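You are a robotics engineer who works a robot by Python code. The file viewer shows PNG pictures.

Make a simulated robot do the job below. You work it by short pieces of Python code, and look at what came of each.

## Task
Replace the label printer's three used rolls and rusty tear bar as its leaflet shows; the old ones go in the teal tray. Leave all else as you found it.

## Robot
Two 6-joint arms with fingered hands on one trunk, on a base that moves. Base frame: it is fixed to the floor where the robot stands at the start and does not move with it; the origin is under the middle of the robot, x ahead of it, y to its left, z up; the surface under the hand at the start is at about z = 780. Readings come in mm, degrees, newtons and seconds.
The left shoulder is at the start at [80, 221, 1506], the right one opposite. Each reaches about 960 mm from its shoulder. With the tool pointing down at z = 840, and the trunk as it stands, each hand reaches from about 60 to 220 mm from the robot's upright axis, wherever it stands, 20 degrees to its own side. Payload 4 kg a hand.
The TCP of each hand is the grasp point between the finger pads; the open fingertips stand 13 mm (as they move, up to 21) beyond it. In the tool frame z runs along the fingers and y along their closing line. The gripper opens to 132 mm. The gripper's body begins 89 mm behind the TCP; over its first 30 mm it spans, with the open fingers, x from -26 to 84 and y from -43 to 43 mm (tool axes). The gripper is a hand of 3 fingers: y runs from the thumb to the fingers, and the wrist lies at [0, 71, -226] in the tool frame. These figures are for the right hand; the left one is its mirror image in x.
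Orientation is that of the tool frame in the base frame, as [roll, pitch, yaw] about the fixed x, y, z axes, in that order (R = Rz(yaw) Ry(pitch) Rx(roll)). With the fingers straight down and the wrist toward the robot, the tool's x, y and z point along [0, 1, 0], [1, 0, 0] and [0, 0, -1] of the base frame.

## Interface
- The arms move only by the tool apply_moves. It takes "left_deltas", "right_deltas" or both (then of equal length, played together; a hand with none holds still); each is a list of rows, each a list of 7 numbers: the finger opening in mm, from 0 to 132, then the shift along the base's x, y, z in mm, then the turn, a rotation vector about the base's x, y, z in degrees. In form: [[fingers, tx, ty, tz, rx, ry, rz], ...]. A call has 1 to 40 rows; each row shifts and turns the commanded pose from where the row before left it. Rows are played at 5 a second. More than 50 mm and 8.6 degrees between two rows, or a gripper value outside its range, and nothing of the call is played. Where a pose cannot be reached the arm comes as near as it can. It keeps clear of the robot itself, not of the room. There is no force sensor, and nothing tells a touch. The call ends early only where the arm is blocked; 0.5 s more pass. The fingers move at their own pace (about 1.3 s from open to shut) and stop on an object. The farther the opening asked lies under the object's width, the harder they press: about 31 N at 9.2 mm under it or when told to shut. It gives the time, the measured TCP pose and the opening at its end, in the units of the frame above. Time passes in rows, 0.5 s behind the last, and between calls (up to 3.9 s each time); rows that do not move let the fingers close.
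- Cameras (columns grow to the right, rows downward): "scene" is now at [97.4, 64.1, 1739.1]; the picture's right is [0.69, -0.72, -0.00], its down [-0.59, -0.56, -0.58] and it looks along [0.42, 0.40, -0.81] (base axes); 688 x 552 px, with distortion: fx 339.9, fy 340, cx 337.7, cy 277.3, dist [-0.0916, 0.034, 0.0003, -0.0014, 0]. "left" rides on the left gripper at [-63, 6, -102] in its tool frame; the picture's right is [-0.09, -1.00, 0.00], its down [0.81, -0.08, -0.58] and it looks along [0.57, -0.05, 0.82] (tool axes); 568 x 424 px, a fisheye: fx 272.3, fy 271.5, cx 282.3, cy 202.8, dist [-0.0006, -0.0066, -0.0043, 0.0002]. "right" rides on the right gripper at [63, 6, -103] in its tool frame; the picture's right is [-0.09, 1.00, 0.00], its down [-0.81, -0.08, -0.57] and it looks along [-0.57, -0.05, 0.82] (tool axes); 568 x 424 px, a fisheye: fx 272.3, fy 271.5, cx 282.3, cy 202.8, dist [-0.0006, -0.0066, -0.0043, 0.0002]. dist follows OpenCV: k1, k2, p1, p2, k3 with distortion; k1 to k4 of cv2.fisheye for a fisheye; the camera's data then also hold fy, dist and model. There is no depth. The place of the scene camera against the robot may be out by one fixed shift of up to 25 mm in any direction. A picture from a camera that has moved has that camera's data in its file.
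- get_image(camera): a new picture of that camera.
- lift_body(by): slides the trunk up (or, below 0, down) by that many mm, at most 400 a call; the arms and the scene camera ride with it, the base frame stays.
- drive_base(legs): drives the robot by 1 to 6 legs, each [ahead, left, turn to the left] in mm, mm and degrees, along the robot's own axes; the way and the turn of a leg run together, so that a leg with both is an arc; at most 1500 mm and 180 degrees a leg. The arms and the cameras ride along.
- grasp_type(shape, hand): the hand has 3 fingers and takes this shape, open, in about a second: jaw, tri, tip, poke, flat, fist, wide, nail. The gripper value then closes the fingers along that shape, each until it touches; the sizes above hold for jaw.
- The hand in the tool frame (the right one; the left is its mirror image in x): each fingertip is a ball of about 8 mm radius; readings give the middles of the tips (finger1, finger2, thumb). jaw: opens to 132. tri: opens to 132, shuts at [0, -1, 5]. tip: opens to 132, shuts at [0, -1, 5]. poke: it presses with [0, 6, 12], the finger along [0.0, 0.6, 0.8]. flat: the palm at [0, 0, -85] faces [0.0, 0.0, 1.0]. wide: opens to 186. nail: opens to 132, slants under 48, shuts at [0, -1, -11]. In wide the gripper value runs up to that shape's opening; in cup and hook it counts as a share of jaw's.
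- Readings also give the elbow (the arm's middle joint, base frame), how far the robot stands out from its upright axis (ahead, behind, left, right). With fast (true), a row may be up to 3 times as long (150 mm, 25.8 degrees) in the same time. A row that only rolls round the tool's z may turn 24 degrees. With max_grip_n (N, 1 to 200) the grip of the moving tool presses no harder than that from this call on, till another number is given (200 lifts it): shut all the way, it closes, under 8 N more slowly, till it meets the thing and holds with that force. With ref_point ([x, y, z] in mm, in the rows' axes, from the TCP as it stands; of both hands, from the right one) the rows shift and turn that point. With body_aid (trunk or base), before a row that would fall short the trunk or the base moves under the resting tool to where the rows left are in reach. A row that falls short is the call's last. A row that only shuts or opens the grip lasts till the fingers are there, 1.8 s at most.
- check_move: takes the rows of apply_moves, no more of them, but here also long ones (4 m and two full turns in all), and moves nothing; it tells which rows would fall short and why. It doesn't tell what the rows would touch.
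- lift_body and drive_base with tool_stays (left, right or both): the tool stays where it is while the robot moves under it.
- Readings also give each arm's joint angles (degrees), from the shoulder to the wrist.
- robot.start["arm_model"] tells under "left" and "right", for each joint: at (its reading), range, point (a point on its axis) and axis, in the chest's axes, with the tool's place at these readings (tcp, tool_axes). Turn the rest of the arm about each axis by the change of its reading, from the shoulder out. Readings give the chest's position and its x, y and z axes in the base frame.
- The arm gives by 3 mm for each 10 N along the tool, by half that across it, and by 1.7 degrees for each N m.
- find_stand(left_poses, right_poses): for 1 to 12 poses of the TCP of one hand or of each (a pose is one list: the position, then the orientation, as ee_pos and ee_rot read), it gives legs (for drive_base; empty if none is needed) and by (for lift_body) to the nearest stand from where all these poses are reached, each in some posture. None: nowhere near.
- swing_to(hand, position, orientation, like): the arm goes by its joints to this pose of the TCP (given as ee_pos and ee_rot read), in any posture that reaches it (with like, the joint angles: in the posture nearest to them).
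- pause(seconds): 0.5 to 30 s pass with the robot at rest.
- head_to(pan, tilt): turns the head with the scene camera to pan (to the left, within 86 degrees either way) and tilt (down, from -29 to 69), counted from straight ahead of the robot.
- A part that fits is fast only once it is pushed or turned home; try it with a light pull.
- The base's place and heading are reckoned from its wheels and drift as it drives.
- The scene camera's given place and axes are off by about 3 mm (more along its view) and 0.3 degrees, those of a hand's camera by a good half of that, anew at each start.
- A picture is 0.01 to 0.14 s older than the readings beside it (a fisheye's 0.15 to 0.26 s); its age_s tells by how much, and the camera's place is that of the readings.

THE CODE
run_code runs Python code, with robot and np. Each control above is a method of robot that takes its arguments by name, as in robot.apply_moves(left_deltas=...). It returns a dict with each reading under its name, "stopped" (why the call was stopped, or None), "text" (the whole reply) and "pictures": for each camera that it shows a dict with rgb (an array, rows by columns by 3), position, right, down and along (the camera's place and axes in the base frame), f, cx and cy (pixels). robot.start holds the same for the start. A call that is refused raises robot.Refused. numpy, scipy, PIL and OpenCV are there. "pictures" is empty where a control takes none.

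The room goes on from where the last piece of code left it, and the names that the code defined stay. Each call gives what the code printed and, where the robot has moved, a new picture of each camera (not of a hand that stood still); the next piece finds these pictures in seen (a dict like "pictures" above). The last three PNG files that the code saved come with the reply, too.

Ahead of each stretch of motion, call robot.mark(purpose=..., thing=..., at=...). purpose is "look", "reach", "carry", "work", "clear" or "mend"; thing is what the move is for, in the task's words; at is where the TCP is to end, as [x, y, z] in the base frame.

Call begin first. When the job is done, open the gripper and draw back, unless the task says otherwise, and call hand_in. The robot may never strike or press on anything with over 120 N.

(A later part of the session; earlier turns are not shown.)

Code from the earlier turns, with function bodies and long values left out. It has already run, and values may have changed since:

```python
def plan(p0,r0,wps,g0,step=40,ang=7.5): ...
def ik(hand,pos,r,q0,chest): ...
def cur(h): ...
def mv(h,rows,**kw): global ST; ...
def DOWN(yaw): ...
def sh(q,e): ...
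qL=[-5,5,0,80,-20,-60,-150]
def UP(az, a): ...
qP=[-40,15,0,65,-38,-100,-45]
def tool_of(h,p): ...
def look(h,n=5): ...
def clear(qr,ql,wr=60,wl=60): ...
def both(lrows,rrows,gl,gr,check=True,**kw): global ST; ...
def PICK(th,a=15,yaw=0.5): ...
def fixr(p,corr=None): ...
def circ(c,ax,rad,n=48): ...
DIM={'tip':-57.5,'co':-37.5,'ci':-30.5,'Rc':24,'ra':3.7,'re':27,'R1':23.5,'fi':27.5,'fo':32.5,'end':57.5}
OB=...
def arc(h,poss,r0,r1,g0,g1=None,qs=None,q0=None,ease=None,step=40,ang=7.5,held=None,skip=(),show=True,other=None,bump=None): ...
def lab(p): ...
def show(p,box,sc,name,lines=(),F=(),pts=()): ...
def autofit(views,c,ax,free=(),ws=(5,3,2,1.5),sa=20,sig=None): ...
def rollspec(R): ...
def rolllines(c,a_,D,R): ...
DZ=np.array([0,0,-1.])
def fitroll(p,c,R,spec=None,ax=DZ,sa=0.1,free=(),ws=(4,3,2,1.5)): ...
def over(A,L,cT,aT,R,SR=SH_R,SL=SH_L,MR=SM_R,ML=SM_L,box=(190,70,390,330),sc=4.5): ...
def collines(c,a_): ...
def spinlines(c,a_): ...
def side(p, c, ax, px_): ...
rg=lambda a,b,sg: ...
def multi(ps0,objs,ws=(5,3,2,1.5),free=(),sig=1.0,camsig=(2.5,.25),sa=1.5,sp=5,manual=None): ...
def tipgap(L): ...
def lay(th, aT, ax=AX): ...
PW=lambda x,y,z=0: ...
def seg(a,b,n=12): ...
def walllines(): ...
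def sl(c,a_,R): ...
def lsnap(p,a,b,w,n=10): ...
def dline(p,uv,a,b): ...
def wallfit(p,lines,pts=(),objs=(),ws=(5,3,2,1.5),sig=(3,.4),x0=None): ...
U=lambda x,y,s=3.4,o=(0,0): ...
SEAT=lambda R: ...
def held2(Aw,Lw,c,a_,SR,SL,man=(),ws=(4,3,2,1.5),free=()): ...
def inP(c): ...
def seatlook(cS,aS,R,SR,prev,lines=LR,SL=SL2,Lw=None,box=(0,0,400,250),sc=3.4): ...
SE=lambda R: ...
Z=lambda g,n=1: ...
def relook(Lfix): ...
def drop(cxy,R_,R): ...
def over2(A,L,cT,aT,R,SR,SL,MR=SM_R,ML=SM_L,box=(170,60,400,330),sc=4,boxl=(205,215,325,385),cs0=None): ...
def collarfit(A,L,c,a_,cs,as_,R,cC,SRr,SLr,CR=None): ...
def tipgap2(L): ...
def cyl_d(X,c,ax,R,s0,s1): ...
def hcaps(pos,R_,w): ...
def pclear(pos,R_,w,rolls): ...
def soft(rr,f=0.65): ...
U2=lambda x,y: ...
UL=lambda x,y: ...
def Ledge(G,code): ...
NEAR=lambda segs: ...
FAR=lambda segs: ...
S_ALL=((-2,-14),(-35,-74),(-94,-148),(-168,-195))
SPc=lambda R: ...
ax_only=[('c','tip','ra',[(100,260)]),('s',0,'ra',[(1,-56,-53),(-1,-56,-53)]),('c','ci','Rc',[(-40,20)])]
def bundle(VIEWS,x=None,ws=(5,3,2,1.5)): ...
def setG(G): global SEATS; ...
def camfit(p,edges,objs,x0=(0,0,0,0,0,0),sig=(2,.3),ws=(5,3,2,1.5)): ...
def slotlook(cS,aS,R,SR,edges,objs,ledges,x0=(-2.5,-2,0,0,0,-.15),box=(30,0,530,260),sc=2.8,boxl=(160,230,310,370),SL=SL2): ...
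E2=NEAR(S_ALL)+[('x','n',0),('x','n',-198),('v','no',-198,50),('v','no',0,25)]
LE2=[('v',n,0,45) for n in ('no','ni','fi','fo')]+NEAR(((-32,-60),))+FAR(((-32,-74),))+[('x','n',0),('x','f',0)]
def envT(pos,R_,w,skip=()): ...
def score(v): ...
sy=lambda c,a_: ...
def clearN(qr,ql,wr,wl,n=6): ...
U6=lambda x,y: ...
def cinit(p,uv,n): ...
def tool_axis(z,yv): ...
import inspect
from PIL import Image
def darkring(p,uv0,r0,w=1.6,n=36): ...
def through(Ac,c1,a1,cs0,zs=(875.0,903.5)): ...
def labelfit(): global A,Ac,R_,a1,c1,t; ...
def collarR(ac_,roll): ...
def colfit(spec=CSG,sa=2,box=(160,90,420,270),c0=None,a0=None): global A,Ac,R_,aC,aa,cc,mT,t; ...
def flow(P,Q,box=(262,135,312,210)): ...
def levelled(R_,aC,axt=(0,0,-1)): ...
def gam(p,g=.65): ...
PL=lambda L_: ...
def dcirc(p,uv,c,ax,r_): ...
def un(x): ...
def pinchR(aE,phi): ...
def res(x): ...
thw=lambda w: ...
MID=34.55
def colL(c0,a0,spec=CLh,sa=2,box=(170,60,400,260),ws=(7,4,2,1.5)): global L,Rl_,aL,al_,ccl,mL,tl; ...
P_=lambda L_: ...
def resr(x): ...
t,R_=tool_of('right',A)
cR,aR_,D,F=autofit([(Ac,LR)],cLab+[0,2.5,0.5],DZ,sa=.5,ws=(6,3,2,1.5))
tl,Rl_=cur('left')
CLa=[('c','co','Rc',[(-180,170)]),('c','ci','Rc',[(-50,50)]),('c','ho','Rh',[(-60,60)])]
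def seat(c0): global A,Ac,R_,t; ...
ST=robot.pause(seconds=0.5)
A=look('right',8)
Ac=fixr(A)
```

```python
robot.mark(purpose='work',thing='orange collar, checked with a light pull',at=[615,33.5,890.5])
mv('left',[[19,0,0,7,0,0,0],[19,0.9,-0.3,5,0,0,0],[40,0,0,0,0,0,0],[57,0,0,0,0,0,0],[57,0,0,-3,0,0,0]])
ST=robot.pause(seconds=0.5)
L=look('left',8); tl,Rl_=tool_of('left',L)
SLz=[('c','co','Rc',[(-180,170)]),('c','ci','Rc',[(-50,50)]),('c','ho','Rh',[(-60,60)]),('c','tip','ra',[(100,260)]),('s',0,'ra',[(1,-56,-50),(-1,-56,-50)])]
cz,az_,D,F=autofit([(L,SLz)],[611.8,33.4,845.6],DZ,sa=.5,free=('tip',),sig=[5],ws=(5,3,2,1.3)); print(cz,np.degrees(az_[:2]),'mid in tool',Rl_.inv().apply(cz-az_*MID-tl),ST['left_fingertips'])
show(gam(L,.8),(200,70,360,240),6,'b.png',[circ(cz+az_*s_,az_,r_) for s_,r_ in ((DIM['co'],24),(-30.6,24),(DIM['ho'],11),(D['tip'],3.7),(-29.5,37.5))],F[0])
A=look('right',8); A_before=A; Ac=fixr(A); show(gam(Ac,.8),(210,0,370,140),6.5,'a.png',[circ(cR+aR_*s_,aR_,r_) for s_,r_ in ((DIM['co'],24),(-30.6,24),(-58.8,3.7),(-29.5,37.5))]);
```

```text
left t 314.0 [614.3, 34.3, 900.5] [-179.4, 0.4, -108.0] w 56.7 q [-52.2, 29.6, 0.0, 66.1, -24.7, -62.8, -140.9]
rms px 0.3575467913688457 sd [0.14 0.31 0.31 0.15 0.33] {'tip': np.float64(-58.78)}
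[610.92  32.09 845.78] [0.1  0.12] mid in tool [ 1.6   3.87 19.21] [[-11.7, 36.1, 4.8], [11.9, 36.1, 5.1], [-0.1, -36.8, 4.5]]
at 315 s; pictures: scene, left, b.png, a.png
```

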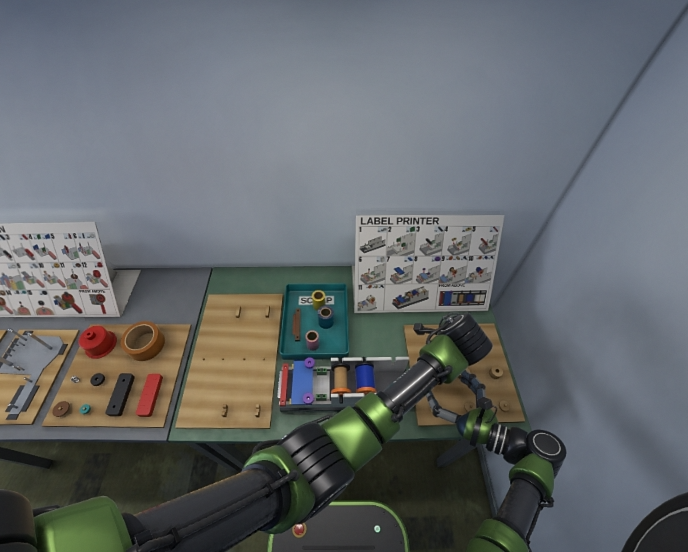

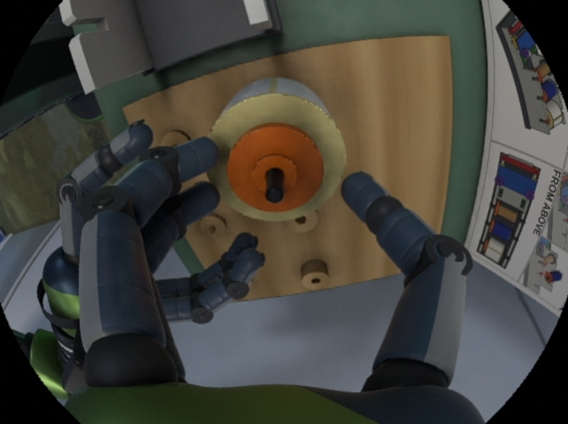

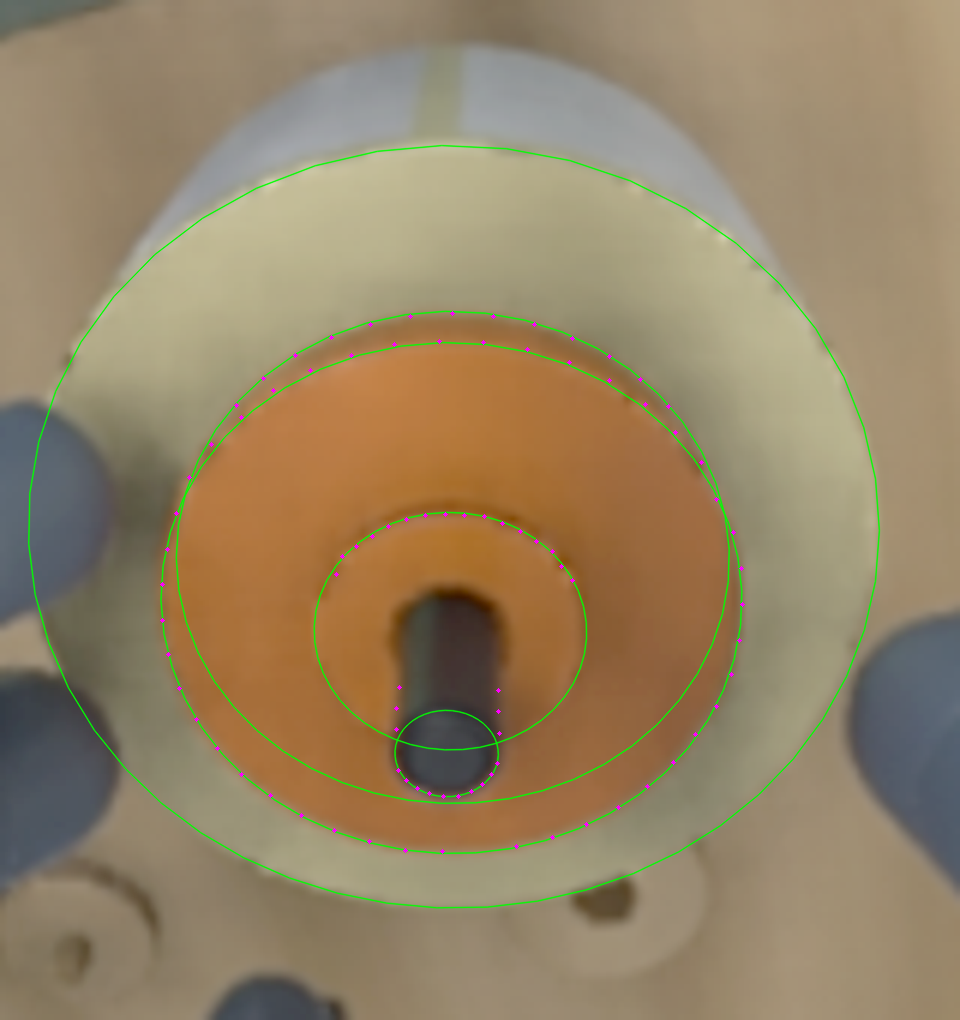

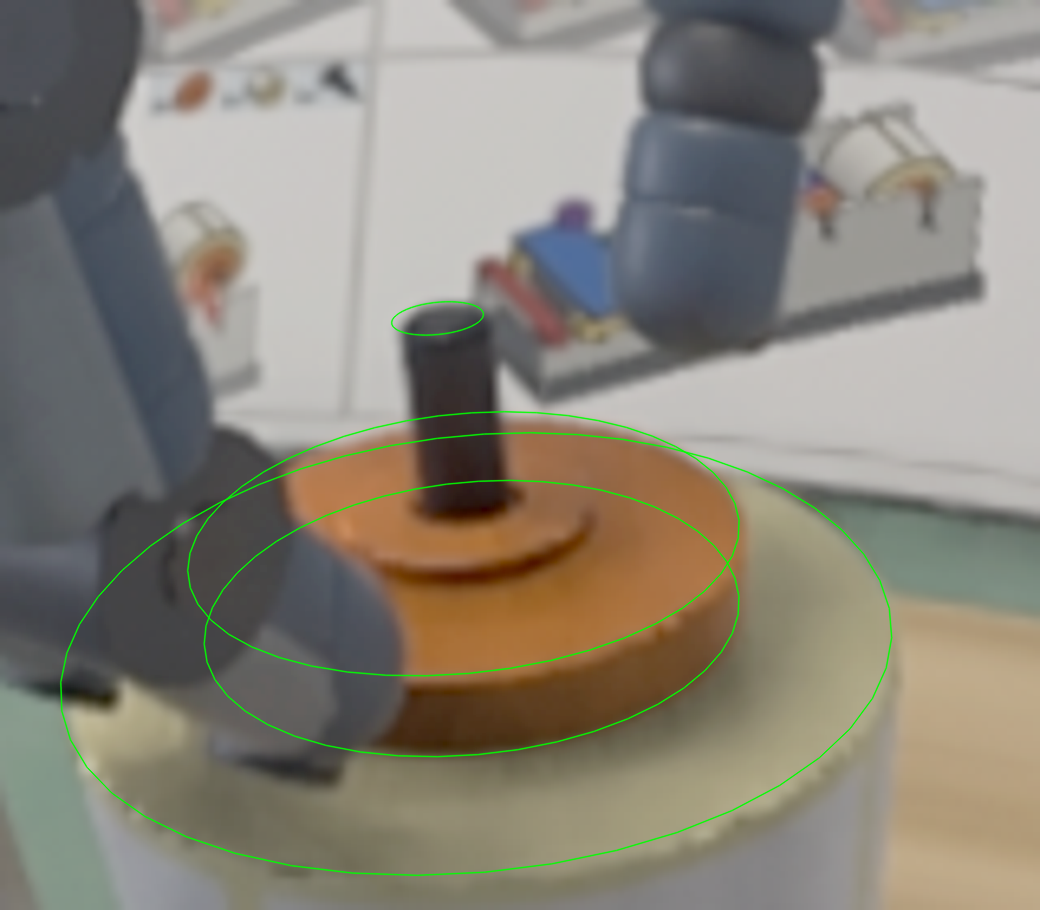

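```python
d=Rl_.apply([0,1.2,0])
mv('left',[[55,d[0],d[1],-6,0,0,0],[55,0,0,-3.6,0,0,0],[55,0,0,0,0,0,0],[32,0,0,0,0,0,0],[32,0,0,0,0,0,0],[32,0,0,2.5,0,0,0],[32,0,0,3,0,0,0]],max_grip_n=16)
ST=robot.pause(seconds=0.5)
A=look('right',8); A_pull=A
a=gam(A_before,.8)['rgb'][0:215,200:370]; b=gam(A_pull,.8)['rgb'][0:215,200:370]
Image.fromarray(np.hstack([a,b])).resize((1360,860),Image.BICUBIC).save('a.png')
print('label bottom shift px',flow(A_before,A_pull,(250,150,345,212)))
```

```text
left t 317.3 [614.1, 33.5, 895.2] [-179.3, 0.4, -108.0] w 36.4 q [-52.3, 29.3, 0.0, 65.9, -24.9, -62.4, -140.5]
label bottom shift px [ 0.96 -0.66]
at 318 s; pictures: scene, left, a.png
```

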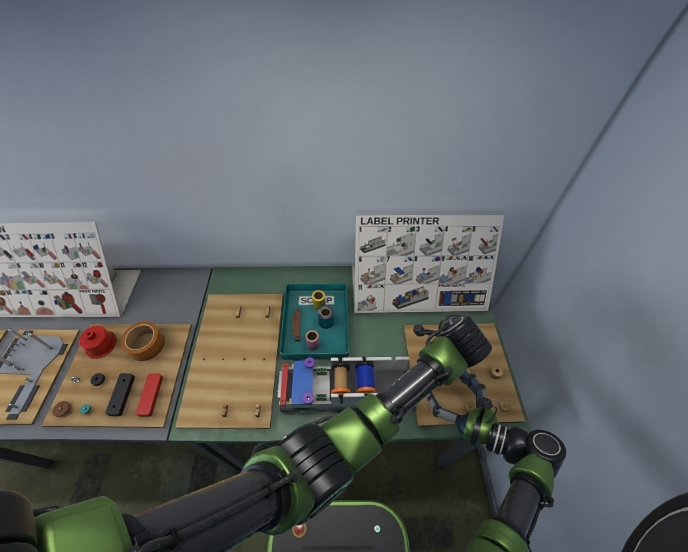

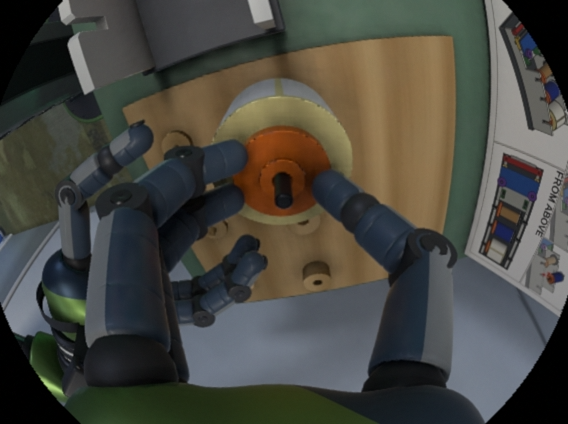

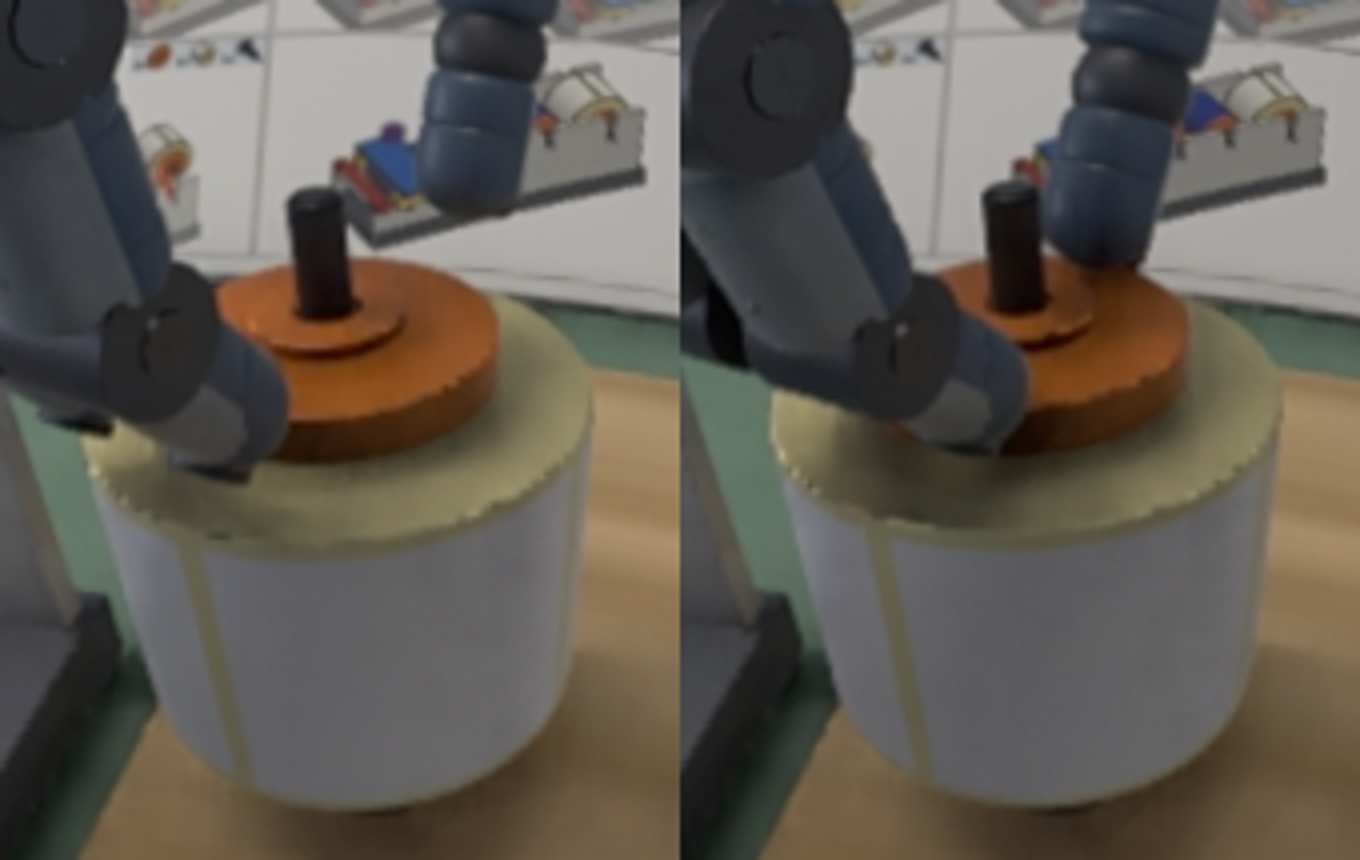

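```python
robot.mark(purpose='clear',thing='orange collar',at=[614,34,935])
mv('left',[[50,0,0,0,0,0,0],[58,0,0,8,0,0,0],[60,0,0,28,0,0,0]]); ST=robot.pause(seconds=0.5)
A=look('right',8); Ac=fixr(A); t,R_=tool_of('right',A)
DIM['co']=-38.1; DIM['ho']=-40.9
LRs=[('c','top','Rn',[(-120,120)]),('c','bot','Rn',[(-55,55)]),('s',0,'Rn',[(1,-20,15),(-1,-20,15)])]
c1,a1,D,F=autofit([(Ac,LRs)],cR,aR_,sa=.7,ws=(4,2,1.3)); print(c1,np.degrees(a1[:2]))
SRd=[('c','co','Rc',[(-180,-130),(-100,170)]),('c','ci','Rc',[(-65,65)]),('c','tip','ra',[(100,260)]),('s',0,'ra',[(1,-55,-44),(-1,-55,-44)]),('c','ho','Rh',[(-80,80)])]
c2,a2,D2,F2=autofit([(Ac,SRd)],c1,a1,sa=.7,ws=(4,2,1.3),free=('tip',),sig=[5]); print(c2,np.degrees(a2[:2]))
show(gam(Ac,.8),(200,0,370,215),4.6,'a.png',[circ(c2+a2*s_,a2,r_) for s_,r_ in ((DIM['co'],24),(-30.6,24),(DIM['ho'],11),(D2['tip'],3.7))]+rolllines(c1,a1,D,37.5)[::2],F[0]+F2[0]);
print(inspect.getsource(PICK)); print(NEAR,FAR,E2,LE2,S_ALL,SPc,ax_only,sep='\n')
```

```text
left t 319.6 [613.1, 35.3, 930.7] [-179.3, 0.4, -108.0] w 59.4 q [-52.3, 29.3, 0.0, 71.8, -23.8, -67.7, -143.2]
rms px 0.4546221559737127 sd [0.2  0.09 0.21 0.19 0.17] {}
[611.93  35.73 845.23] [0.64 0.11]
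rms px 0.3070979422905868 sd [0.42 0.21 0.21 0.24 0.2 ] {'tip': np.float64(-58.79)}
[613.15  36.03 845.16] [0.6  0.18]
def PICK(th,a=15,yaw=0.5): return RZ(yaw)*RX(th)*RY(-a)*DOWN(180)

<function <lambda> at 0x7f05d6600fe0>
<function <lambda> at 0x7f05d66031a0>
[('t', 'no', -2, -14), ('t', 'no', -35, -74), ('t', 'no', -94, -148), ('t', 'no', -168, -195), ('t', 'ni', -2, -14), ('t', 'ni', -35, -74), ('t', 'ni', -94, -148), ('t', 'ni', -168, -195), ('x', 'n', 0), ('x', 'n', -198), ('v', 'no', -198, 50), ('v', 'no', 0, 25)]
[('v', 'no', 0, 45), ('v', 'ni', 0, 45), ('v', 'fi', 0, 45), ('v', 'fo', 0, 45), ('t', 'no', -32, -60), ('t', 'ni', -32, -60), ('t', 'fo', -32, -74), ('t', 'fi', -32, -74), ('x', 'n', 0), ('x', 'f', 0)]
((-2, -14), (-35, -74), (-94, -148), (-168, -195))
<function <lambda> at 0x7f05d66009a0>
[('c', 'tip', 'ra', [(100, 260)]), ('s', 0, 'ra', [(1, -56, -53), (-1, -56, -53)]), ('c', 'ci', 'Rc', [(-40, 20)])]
at 320 s; pictures: scene, left, a.png
```

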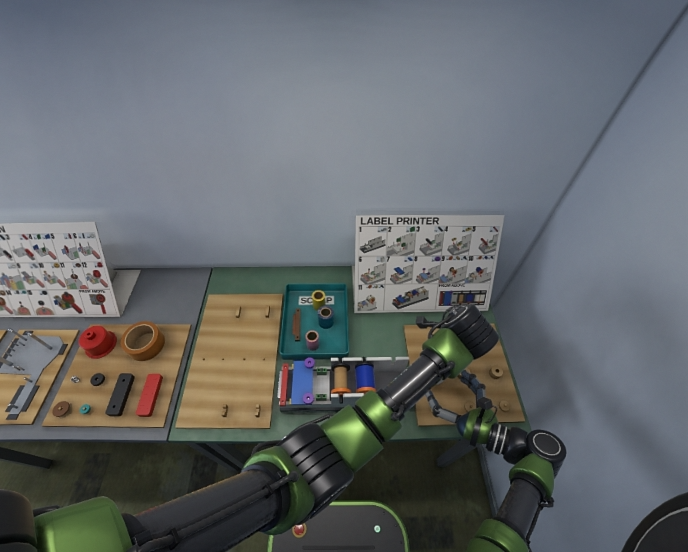

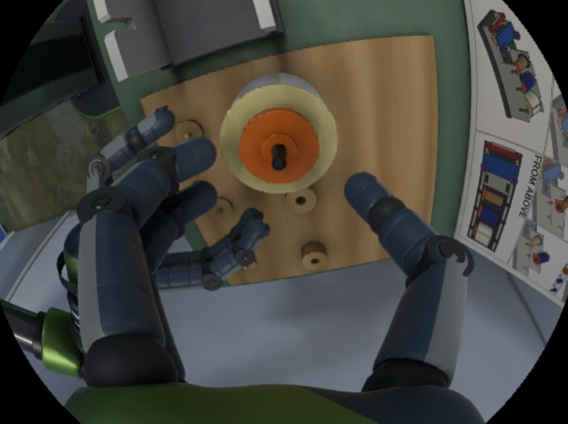

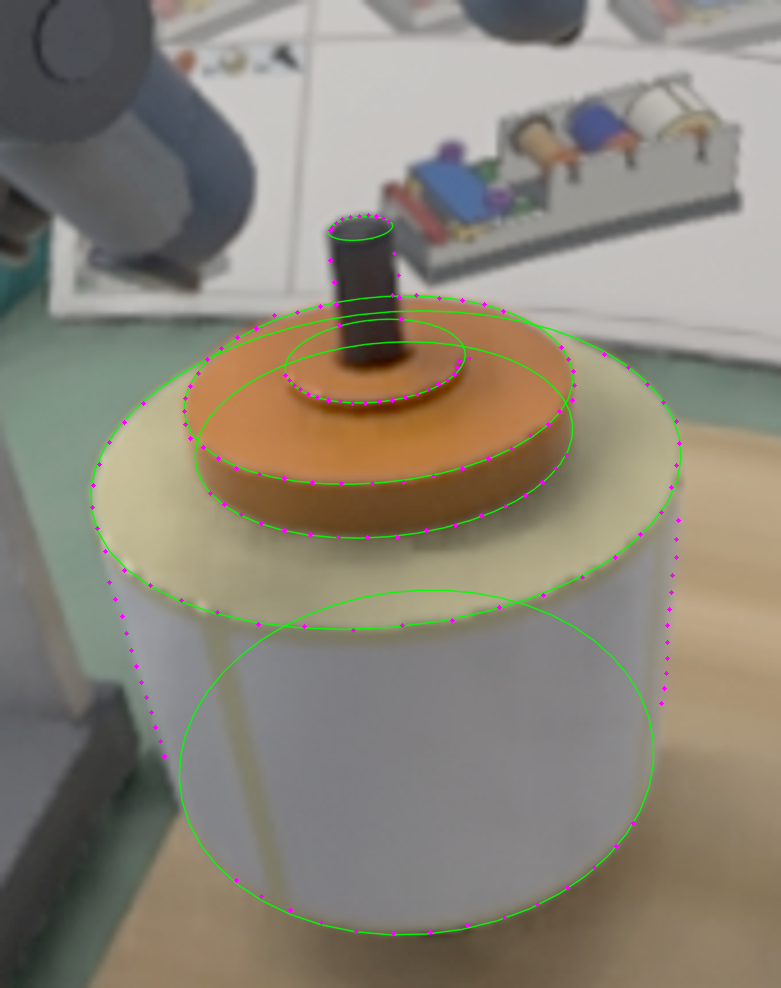

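```python
ch=tuple(ST['chest position'])
cLb=(c1+c2)/2; RS=UP(20,19); aS=RS.inv().apply(a1)
# the roll's middle (1.65 above c) is to lie at tool (0.5,1.5,3.2)
pS=cLb-a1*1.65-RS.apply([0.5,1.5,3.2]); cS=RS.inv().apply(cLb-pS); print(pS,cS,aS)
T3=PW(1.1,-158.6,-26.7)
for th in (25,30,35,40,45,50):
    Rk=lay(th,aS); p=T3-Rk.apply(cS); q,e=ik('right',p,Rk,qP,ch); q2,e2=ik('right',p+[0,0,55],Rk,q,ch)
    print(th,np.round(Rk.apply([0,0,1]),2),sh(q,e),sh(q2,e2),pclear(p,Rk,68,{0:15.3,1:22.9})[:2],pclear(p,Rk,84,{0:15.3,1:22.9})[:2])
LW=np.array([580,365,950.]); RW=DOWN(-85); qw,e=ik('left',LW,RW,qL,ch); print(sh(qw,e))
Rk=lay(40,aS); q,e=ik('right',T3-Rk.apply(cS),Rk,qP,ch); print(clear(q,qw)[:2])
```

```text
[609.01  36.2  847.42] [-1.05  1.5   3.75] [-0.94  0.    0.34]
25 [ 0.33  0.4  -0.85] [-10, -12, 0, 111, -19, -87, -71] [-10, -11, 0, 119, -19, -96, -74] [(4.2, 'f1a', 'roll2'), (8.9, 'f2a', 'roll2')] [(-2.4, 'f1a', 'roll2'), (3.2, 'f2a', 'roll2')]
30 [ 0.33  0.47 -0.82] [-7, -12, 0, 111, -13, -85, -73] [-7, -11, 0, 119, -13, -94, -75] [(5.9, 'f1a', 'roll2'), (11.6, 'f2a', 'roll2')] [(0.2, 'f1a', 'roll2'), (6.7, 'f2a', 'roll2')]
35 [ 0.33  0.54 -0.77] [-3, -12, 0, 110, -7, -83, -76] [-3, -12, 0, 118, -7, -92, -77] [(8.1, 'f1a', 'roll2'), (14.5, 'f2a', 'roll2')] [(3.4, 'f1a', 'roll2'), (10.6, 'f2a', 'roll2')]
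40 [ 0.33  0.61 -0.72] [1, -12, 0, 109, -1, -82, -78] [1, -12, 0, 117, -1, -91, -79] [(10.7, 'f1a', 'roll2'), (17.6, 'f1a', 'disc2')] [(7.0, 'f1a', 'roll2'), (14.6, 'f2a', 'roll2')]
45 [ 0.33  0.67 -0.67] [4, -12, 0, 107, 4, -81, -81] [4, -12, 0, 116, 4, -90, -81] [(13.6, 'f1a', 'roll2'), (19.7, 'f1a', 'disc2')] [(10.9, 'f1a', 'roll2'), (17.8, 'f1a', 'disc2')]
50 [ 0.33  0.72 -0.61] [7, -12, 0, 105, 10, -80, -84] [7, -12, 0, 114, 10, -89, -83] [(16.7, 'f1a', 'roll2'), (21.6, 'f1a', 'wall')] [(15.0, 'f1a', 'roll2'), (20.7, 'f1a', 'disc2')]
[-24, -3, 0, 119, -18, -80, -154]
[(175, 'f1m', 'f2a'), (177, 'f1a', 'f2a')]
at 320 s; pictures: none, as the robot has not moved
```

```python
tl,Rl_=cur('left'); qRn=np.array(ST['right_joint angles'])
ll,QL=arc('left',[tl,[611,80,948],[598,220,962],LW],Rl_,RW,60,64,step=42,other=qRn,show=False)
rr=plan(t,R_,[(pS-RS.apply([0,0,26]),RS,88,18),(pS-RS.apply([0,0,6]),RS,88,12),(pS,RS,88,4)],88)
print(len(ll),len(rr))
robot.mark(purpose='reach',thing='new label roll on its spindle',at=[float(x) for x in pS])
both(soft(ll),Z(88,3)+rr,64,88); ST=robot.pause(seconds=0.5)
A=look('right',6); Ac=fixr(A); t,R_=tool_of('right',A)
LRg=[('c','top','Rn',[(-150,150)]),('c','co','Rc',[(-180,170)]),('c','ci','Rc',[(-65,65)]),('c','tip','ra',[(100,260)]),('s',0,'ra',[(1,-55,-44),(-1,-55,-44)]),('c','ho','Rh',[(-80,80)]),('c','bot','Rn',[(-35,35)])]
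c1,a1,D,F=autofit([(Ac,LRg)],cLb,a1,sa=.7,ws=(7,4,2,1.3)); print(c1,np.degrees(a1[:2]),'middle in tool',R_.inv().apply(c1-a1*1.65-t),ST['right_fingertips'])
show(gam(Ac,.8),(150,0,420,280),3.6,'a.png',[circ(c1+a1*s_,a1,r_) for s_,r_ in ((DIM['co'],24),(-30.6,24),(-58.8,3.7),(-29.5,37.5),(26.2,37.5))],F[0]);
```

```text
left 9 rows; ik err 0.0 env (45, 'tha', 'spindle') arms (62, 'tha', 'f2a') j6 82 j7 154
9 6
left t 322.6 [582.7, 364.9, 950.6] [179.9, -0.5, -85.2] w 62.6 q [-24.3, -3.2, 0.0, 119.4, -18.3, -80.4, -153.4]
right t 322.6 [608.6, 36.8, 847.8] [179.2, -70.9, 20.6] w 88.6 q [34.6, -10.6, 0.0, 82.9, 74.1, -91.4, -6.4]
rms px 0.5582122712214856 sd [0.11 0.07 0.08 0.12 0.09] {}
[612.11  33.39 844.45] [ 0.14 -0.05] middle in tool [0.79 2.82 1.91] [[11.4, 51.1, 4.4], [-12.5, 51.8, 5.1], [-0.4, -52.8, 3.1]]
at 323 s; pictures: scene, right, left, a.png
```

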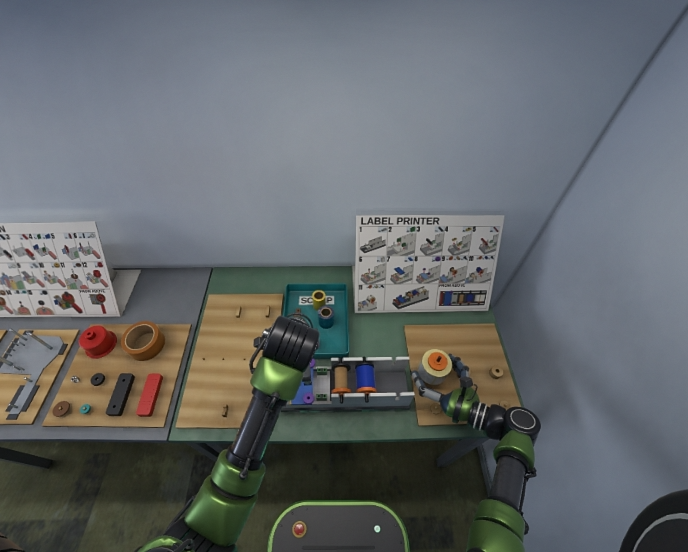

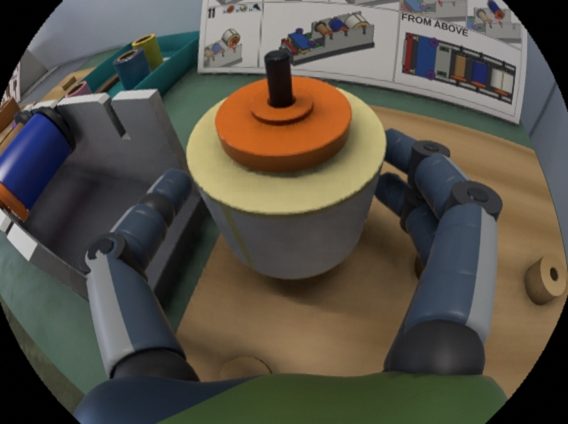

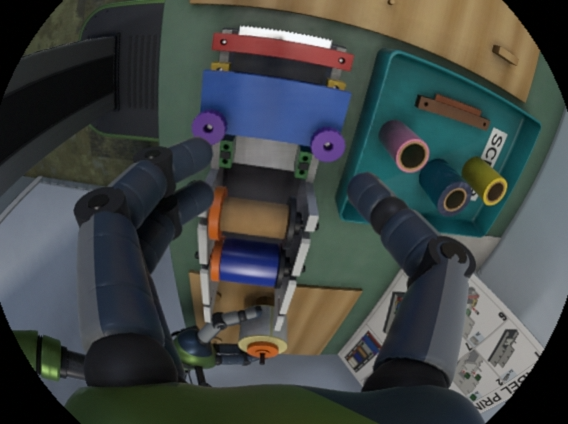

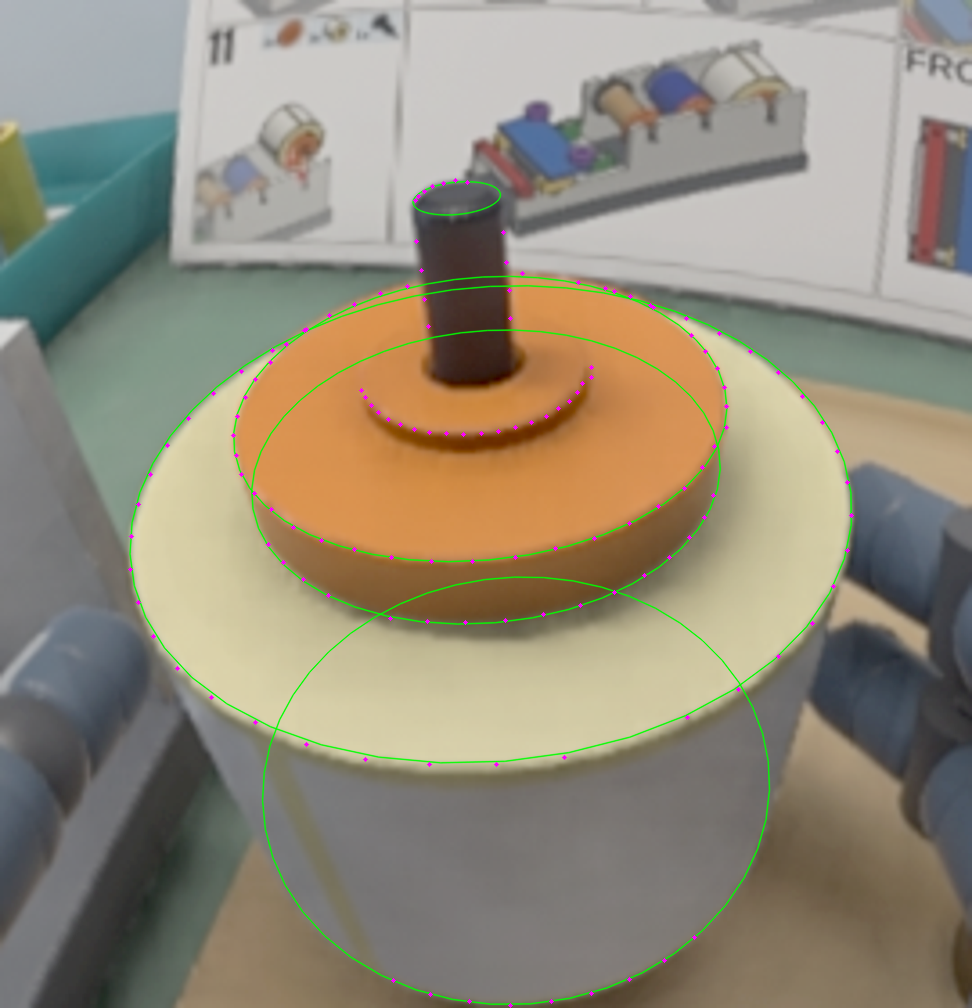

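```python
d=R_.apply([0,1.3,-0.6])
mv('right',[[80,d[0],d[1],d[2],0,0,0],[72,0,0,0,0,0,0],[55,0,0,0,0,0,0],[55,0,0,0,0,0,0]],max_grip_n=28)
robot.mark(purpose='carry',thing='label roll on its spindle, out of the stand',at=[float(x) for x in t+d+[0,0,28]])
mv('right',[[55,0,0,4,0,0,0],[55,0,0,7,0,0,0],[55,0,0,9,0,0,0],[55,0,0,8,0,0,0]]); ST=robot.pause(seconds=0.5)
A=look('right',6); Ac=fixr(A); t,R_=tool_of('right',A); L=look('left',6)
SRd=[('c','co','Rc',[(-180,170)]),('c','ci','Rc',[(-65,65)]),('c','tip','ra',[(100,260)]),('s',0,'ra',[(1,-55,-44),(-1,-55,-44)]),('c','ho','Rh',[(-80,80)])]
cl_,al2,D,F=autofit([(Ac,[('c','top','Rn',[(-140,140)]),('c','bot','Rn',[(-35,35)])])],c1+[0,0,28],a1,sa=2,ws=(7,4,2,1.3)); print('label',cl_,np.degrees(al2[:2]))
c2,a2,D2,F2=autofit([(Ac,SRd)],cl_,al2,sa=2,ws=(4,2,1.3),free=('tip',),sig=[5]); print('spindle',c2,np.degrees(a2[:2]),ST['right_fingertips'])
show(gam(Ac,.8),(150,0,420,280),3.6,'a.png',[circ(c2+a2*s_,a2,r_) for s_,r_ in ((DIM['co'],24),(-30.6,24),(D2['tip'],3.7))]+rolllines(cl_,al2,D,37.5)[::2],F[0]+F2[0]);
show(gam(L,.8),(215,280,315,390),8,'b.png');
```

```text
right t 324.8 [610.2, 34.5, 847.2] [179.2, -70.9, 20.6] w 67.1 q [34.9, -10.5, 0.0, 82.9, 74.0, -91.7, -6.4]
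right t 326.1 [610.4, 33.5, 875.0] [179.2, -70.9, 20.6] w 67.0 q [35.1, -12.0, 0.0, 89.2, 74.1, -93.1, -1.8]
rms px 0.45011092933800384 sd [0.13 0.06 0.13 0.17 0.11] {}
label [610.46  34.88 873.42] [1.41 0.62]
rms px 0.3502399432255127 sd [0.21 0.12 0.11 0.18 0.13] {'tip': np.float64(-58.82)}
spindle [611.34  35.05 872.86] [1.29 0.54] [[12.7, 41.7, 5.7], [-12.0, 44.7, 5.2], [0.2, -41.6, 2.9]]
at 327 s; pictures: scene, right, a.png, b.png
```

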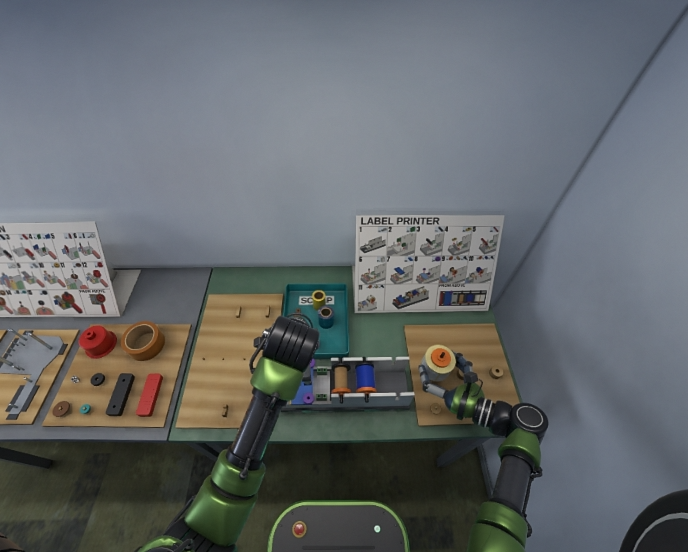

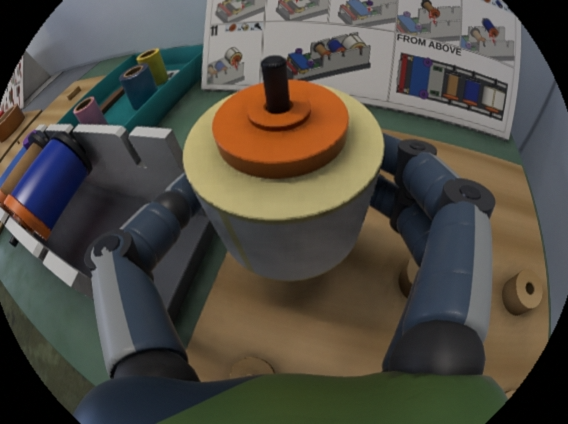

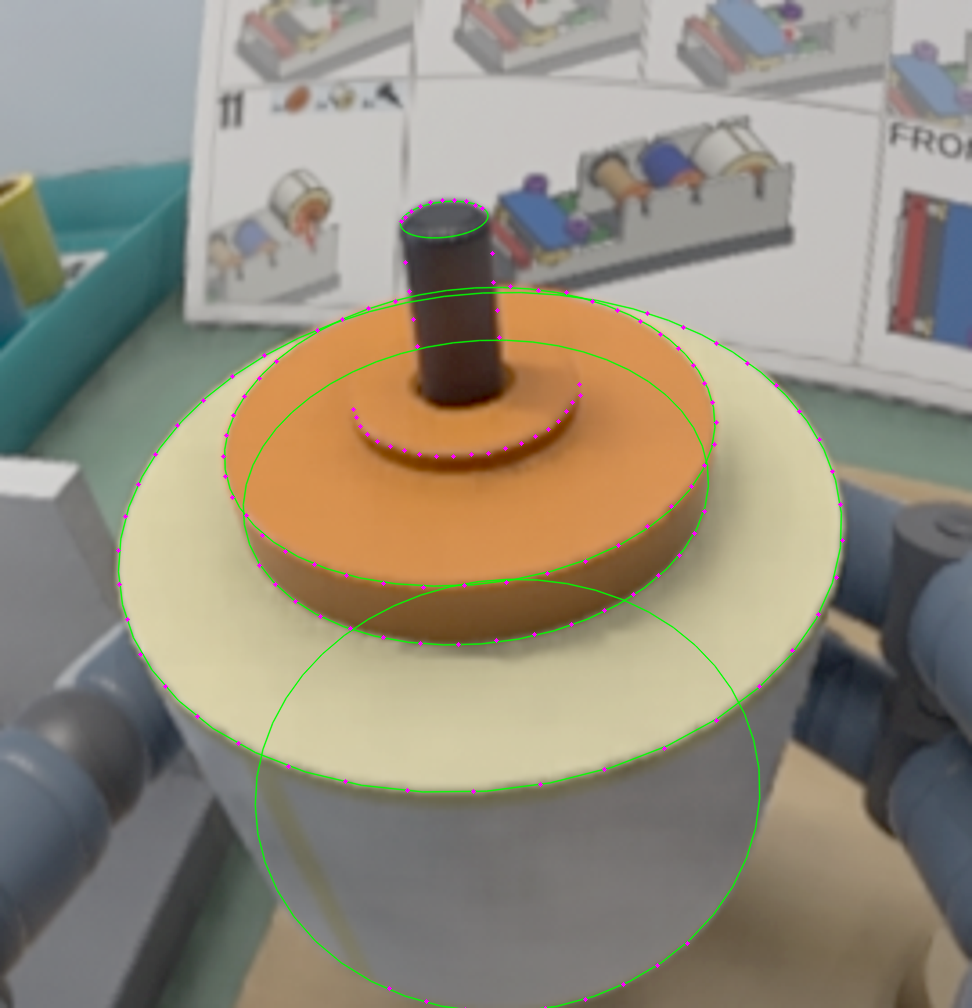

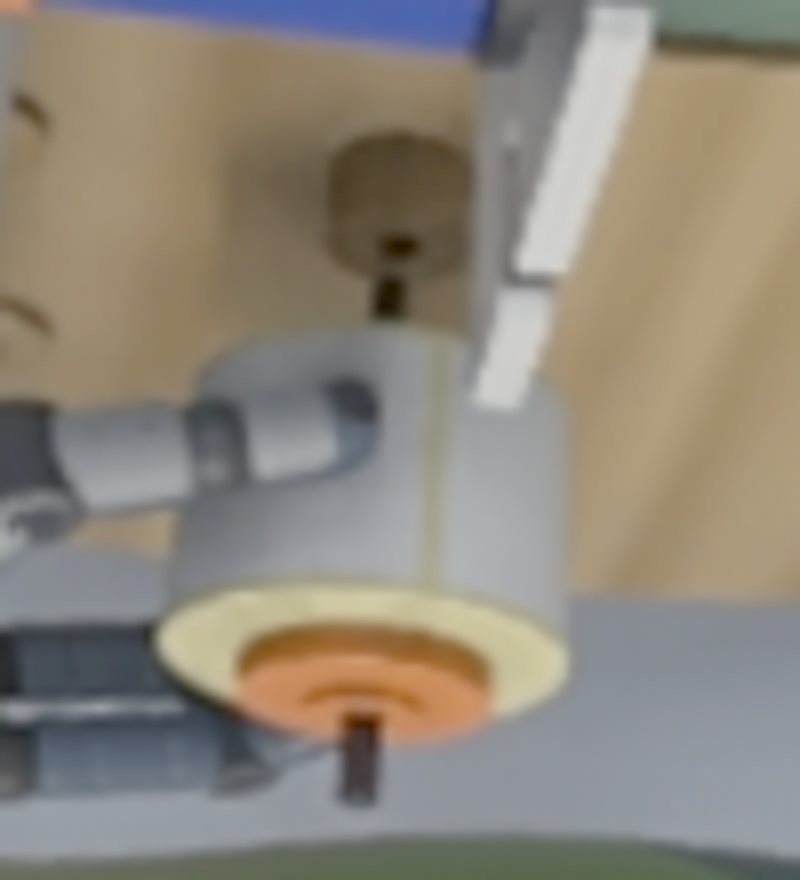

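```python
OB.pop('label',None); OB.pop('spindle',None)
cS=R_.inv().apply(c2-t); aS=R_.inv().apply(a2); print(cS,aS)
Rk=lay(40,aS); T3=PW(1.1,-158.6,-26.7); hov3=T3+[0,0,62]-Rk.apply(cS)+np.array([1.5,1,1]); print(hov3)
hp=np.array([x for s_,r_ in ((-58.8,3.7),(-48,3.7),(-38,24),(-29.5,37.5),(0,37.5),(26.2,37.5),(31.6,24),(45,3.7),(56.2,3.7)) for x in circ(cS+aS*s_,aS,r_,20)])
qLn=np.array(ST['left_joint angles'])
rows,Q=arc('right',[t,t+[-2,-2,28],[598,48,940],[584,100,953],hov3+[1,-5,18],hov3],R_,Rk,55,qs=(ST['right_joint angles'],[1,-12,0,117,-1,-91,-79]),ease=([0,.12,.88,1],[0,.03,.99,1]),step=26,ang=7.5,held=hp,other=qLn)
print(robot.check_move(right_deltas=soft(rows))['text'])
```

```text
[-2.12  1.59  2.9 ] [-0.94 -0.01  0.35]
[574.7  137.58 917.19]
[607.  34. 901.] [35, -13, 0, 95, 71, -95, -1] (23, 'tha', 'printer') (265, 'thm', 'f2a')
[605.  35. 913.] [35, -13, 0, 98, 67, -98, -4] (28, 'tha', 'printer') (265, 'thm', 'f2a')
[604.  38. 923.] [34, -13, 0, 101, 64, -99, -8] (30, 'tha', 'printer') (264, 'thm', 'f2a')
[602.  41. 930.] [34, -12, 0, 103, 60, -101, -13] (32, 'held', 'printer') (265, 'thm', 'f2a')
[600.  44. 935.] [33, -12, 0, 105, 56, -102, -17] (32, 'held', 'printer') (266, 'tha', 'f2a')
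[599.  47. 939.] [32, -12, 0, 106, 52, -103, -22] (33, 'held', 'printer') (266, 'tha', 'f2a')
[597.  50. 941.] [31, -11, 0, 107, 48, -104, -28] (33, 'held', 'printer') (267, 'tha', 'f2a')
[596.  53. 943.] [30, -11, 0, 109, 45, -105, -33] (32, 'held', 'printer') (267, 'tha', 'f2a')
[595.  58. 945.] [29, -11, 0, 110, 41, -105, -38] (31, 'held', 'printer') (267, 'tha', 'f2a')
[593.  62. 947.] [27, -10, 0, 111, 37, -105, -43] (30, 'held', 'printer') (266, 'tha', 'f2a')
[592.  68. 948.] [26, -10, 0, 112, 33, -104, -48] (29, 'held', 'printer') (262, 'f1a', 'f2m')
[590.  73. 950.] [24, -10, 0, 114, 29, -104, -53] (28, 'held', 'printer') (252, 'f1a', 'f2b')
[589.  79. 951.] [22, -10, 0, 115, 26, -103, -57] (27, 'held', 'printer') (241, 'f1a', 'f2m')
[588.  86. 952.] [19, -10, 0, 117, 22, -103, -62] (27, 'held', 'printer') (230, 'f1a', 'f2m')
[586.  92. 953.] [17, -10, 0, 118, 18, -102, -66] (27, 'held', 'printer') (220, 'f1a', 'f2m')
[584.  98. 953.] [14, -10, 0, 119, 14, -101, -70] (28, 'held', 'printer') (210, 'f1a', 'f2m')
[583. 105. 952.] [11, -10, 0, 120, 9, -100, -74] (29, 'held', 'printer') (199, 'f1a', 'f2m')
[580. 115. 949.] [8, -10, 0, 121, 5, -98, -77] (26, 'held', 'printer') (187, 'f1a', 'f2m')
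[577. 128. 940.] [3, -11, 0, 121, 0, -95, -79] (18, 'held', 'printer') (172, 'f1a', 'f2m')
[575. 138. 917.] [0, -12, 0, 119, -2, -91, -78] (-1, 'tha', 'printer') (163, 'f1a', 'f2a')
right 20 rows; ik err 0.0 env (-1, 'tha', 'printer') arms (163, 'f1a', 'f2a') j6 105 j7 79
every row is in reach
right fingertips at the last pose, as now bent (base frame): [[565.0, 173.0, 937.0], [588.0, 169.0, 945.0], [577.0, 106.0, 888.0]]
at 327 s; pictures: scene
```

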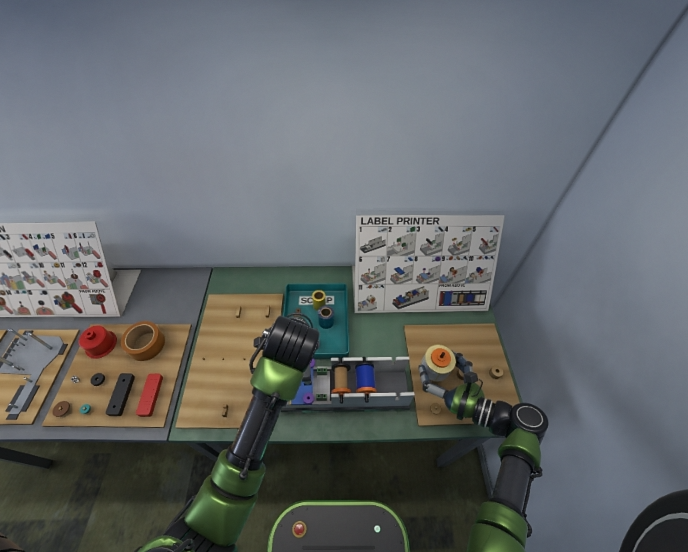

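```python
robot.mark(purpose='carry',thing='label roll on its spindle into slot 3',at=[float(x) for x in hov3])
rows2=[[55]+[x*.4 for x in rows[0][1:]],[55]+[x*.6 for x in rows[0][1:]]]+soft(rows[1:])
mv('right',rows2); ST=robot.pause(seconds=0.5)
A=look('right',6); Ac=fixr(A); t,R_=tool_of('right',A); L=look('left',6); DIM['Rn']=37.5
c0=t+R_.apply(cS); a0=R_.apply(aS)
show(gam(Ac,.8),(30,0,540,330),2.4,'a.png',walllines()+sl(c0,a0,37.5));
show(gam(L,.8),(150,170,370,390),4.6,'b.png',walllines()+sl(c0,a0,37.5)); print(ST['right_fingertips'])
```

```text
right t 331.6 [575.6, 134.5, 915.6] [137.8, 15.6, 167.1] w 66.6 q [1.3, -12.2, 0.0, 118.9, -0.9, -90.8, -79.1]
[[12.7, 41.7, 5.7], [-12.0, 44.7, 5.2], [0.2, -41.6, 2.9]]
at 332 s; pictures: scene, right, a.png, b.png
```

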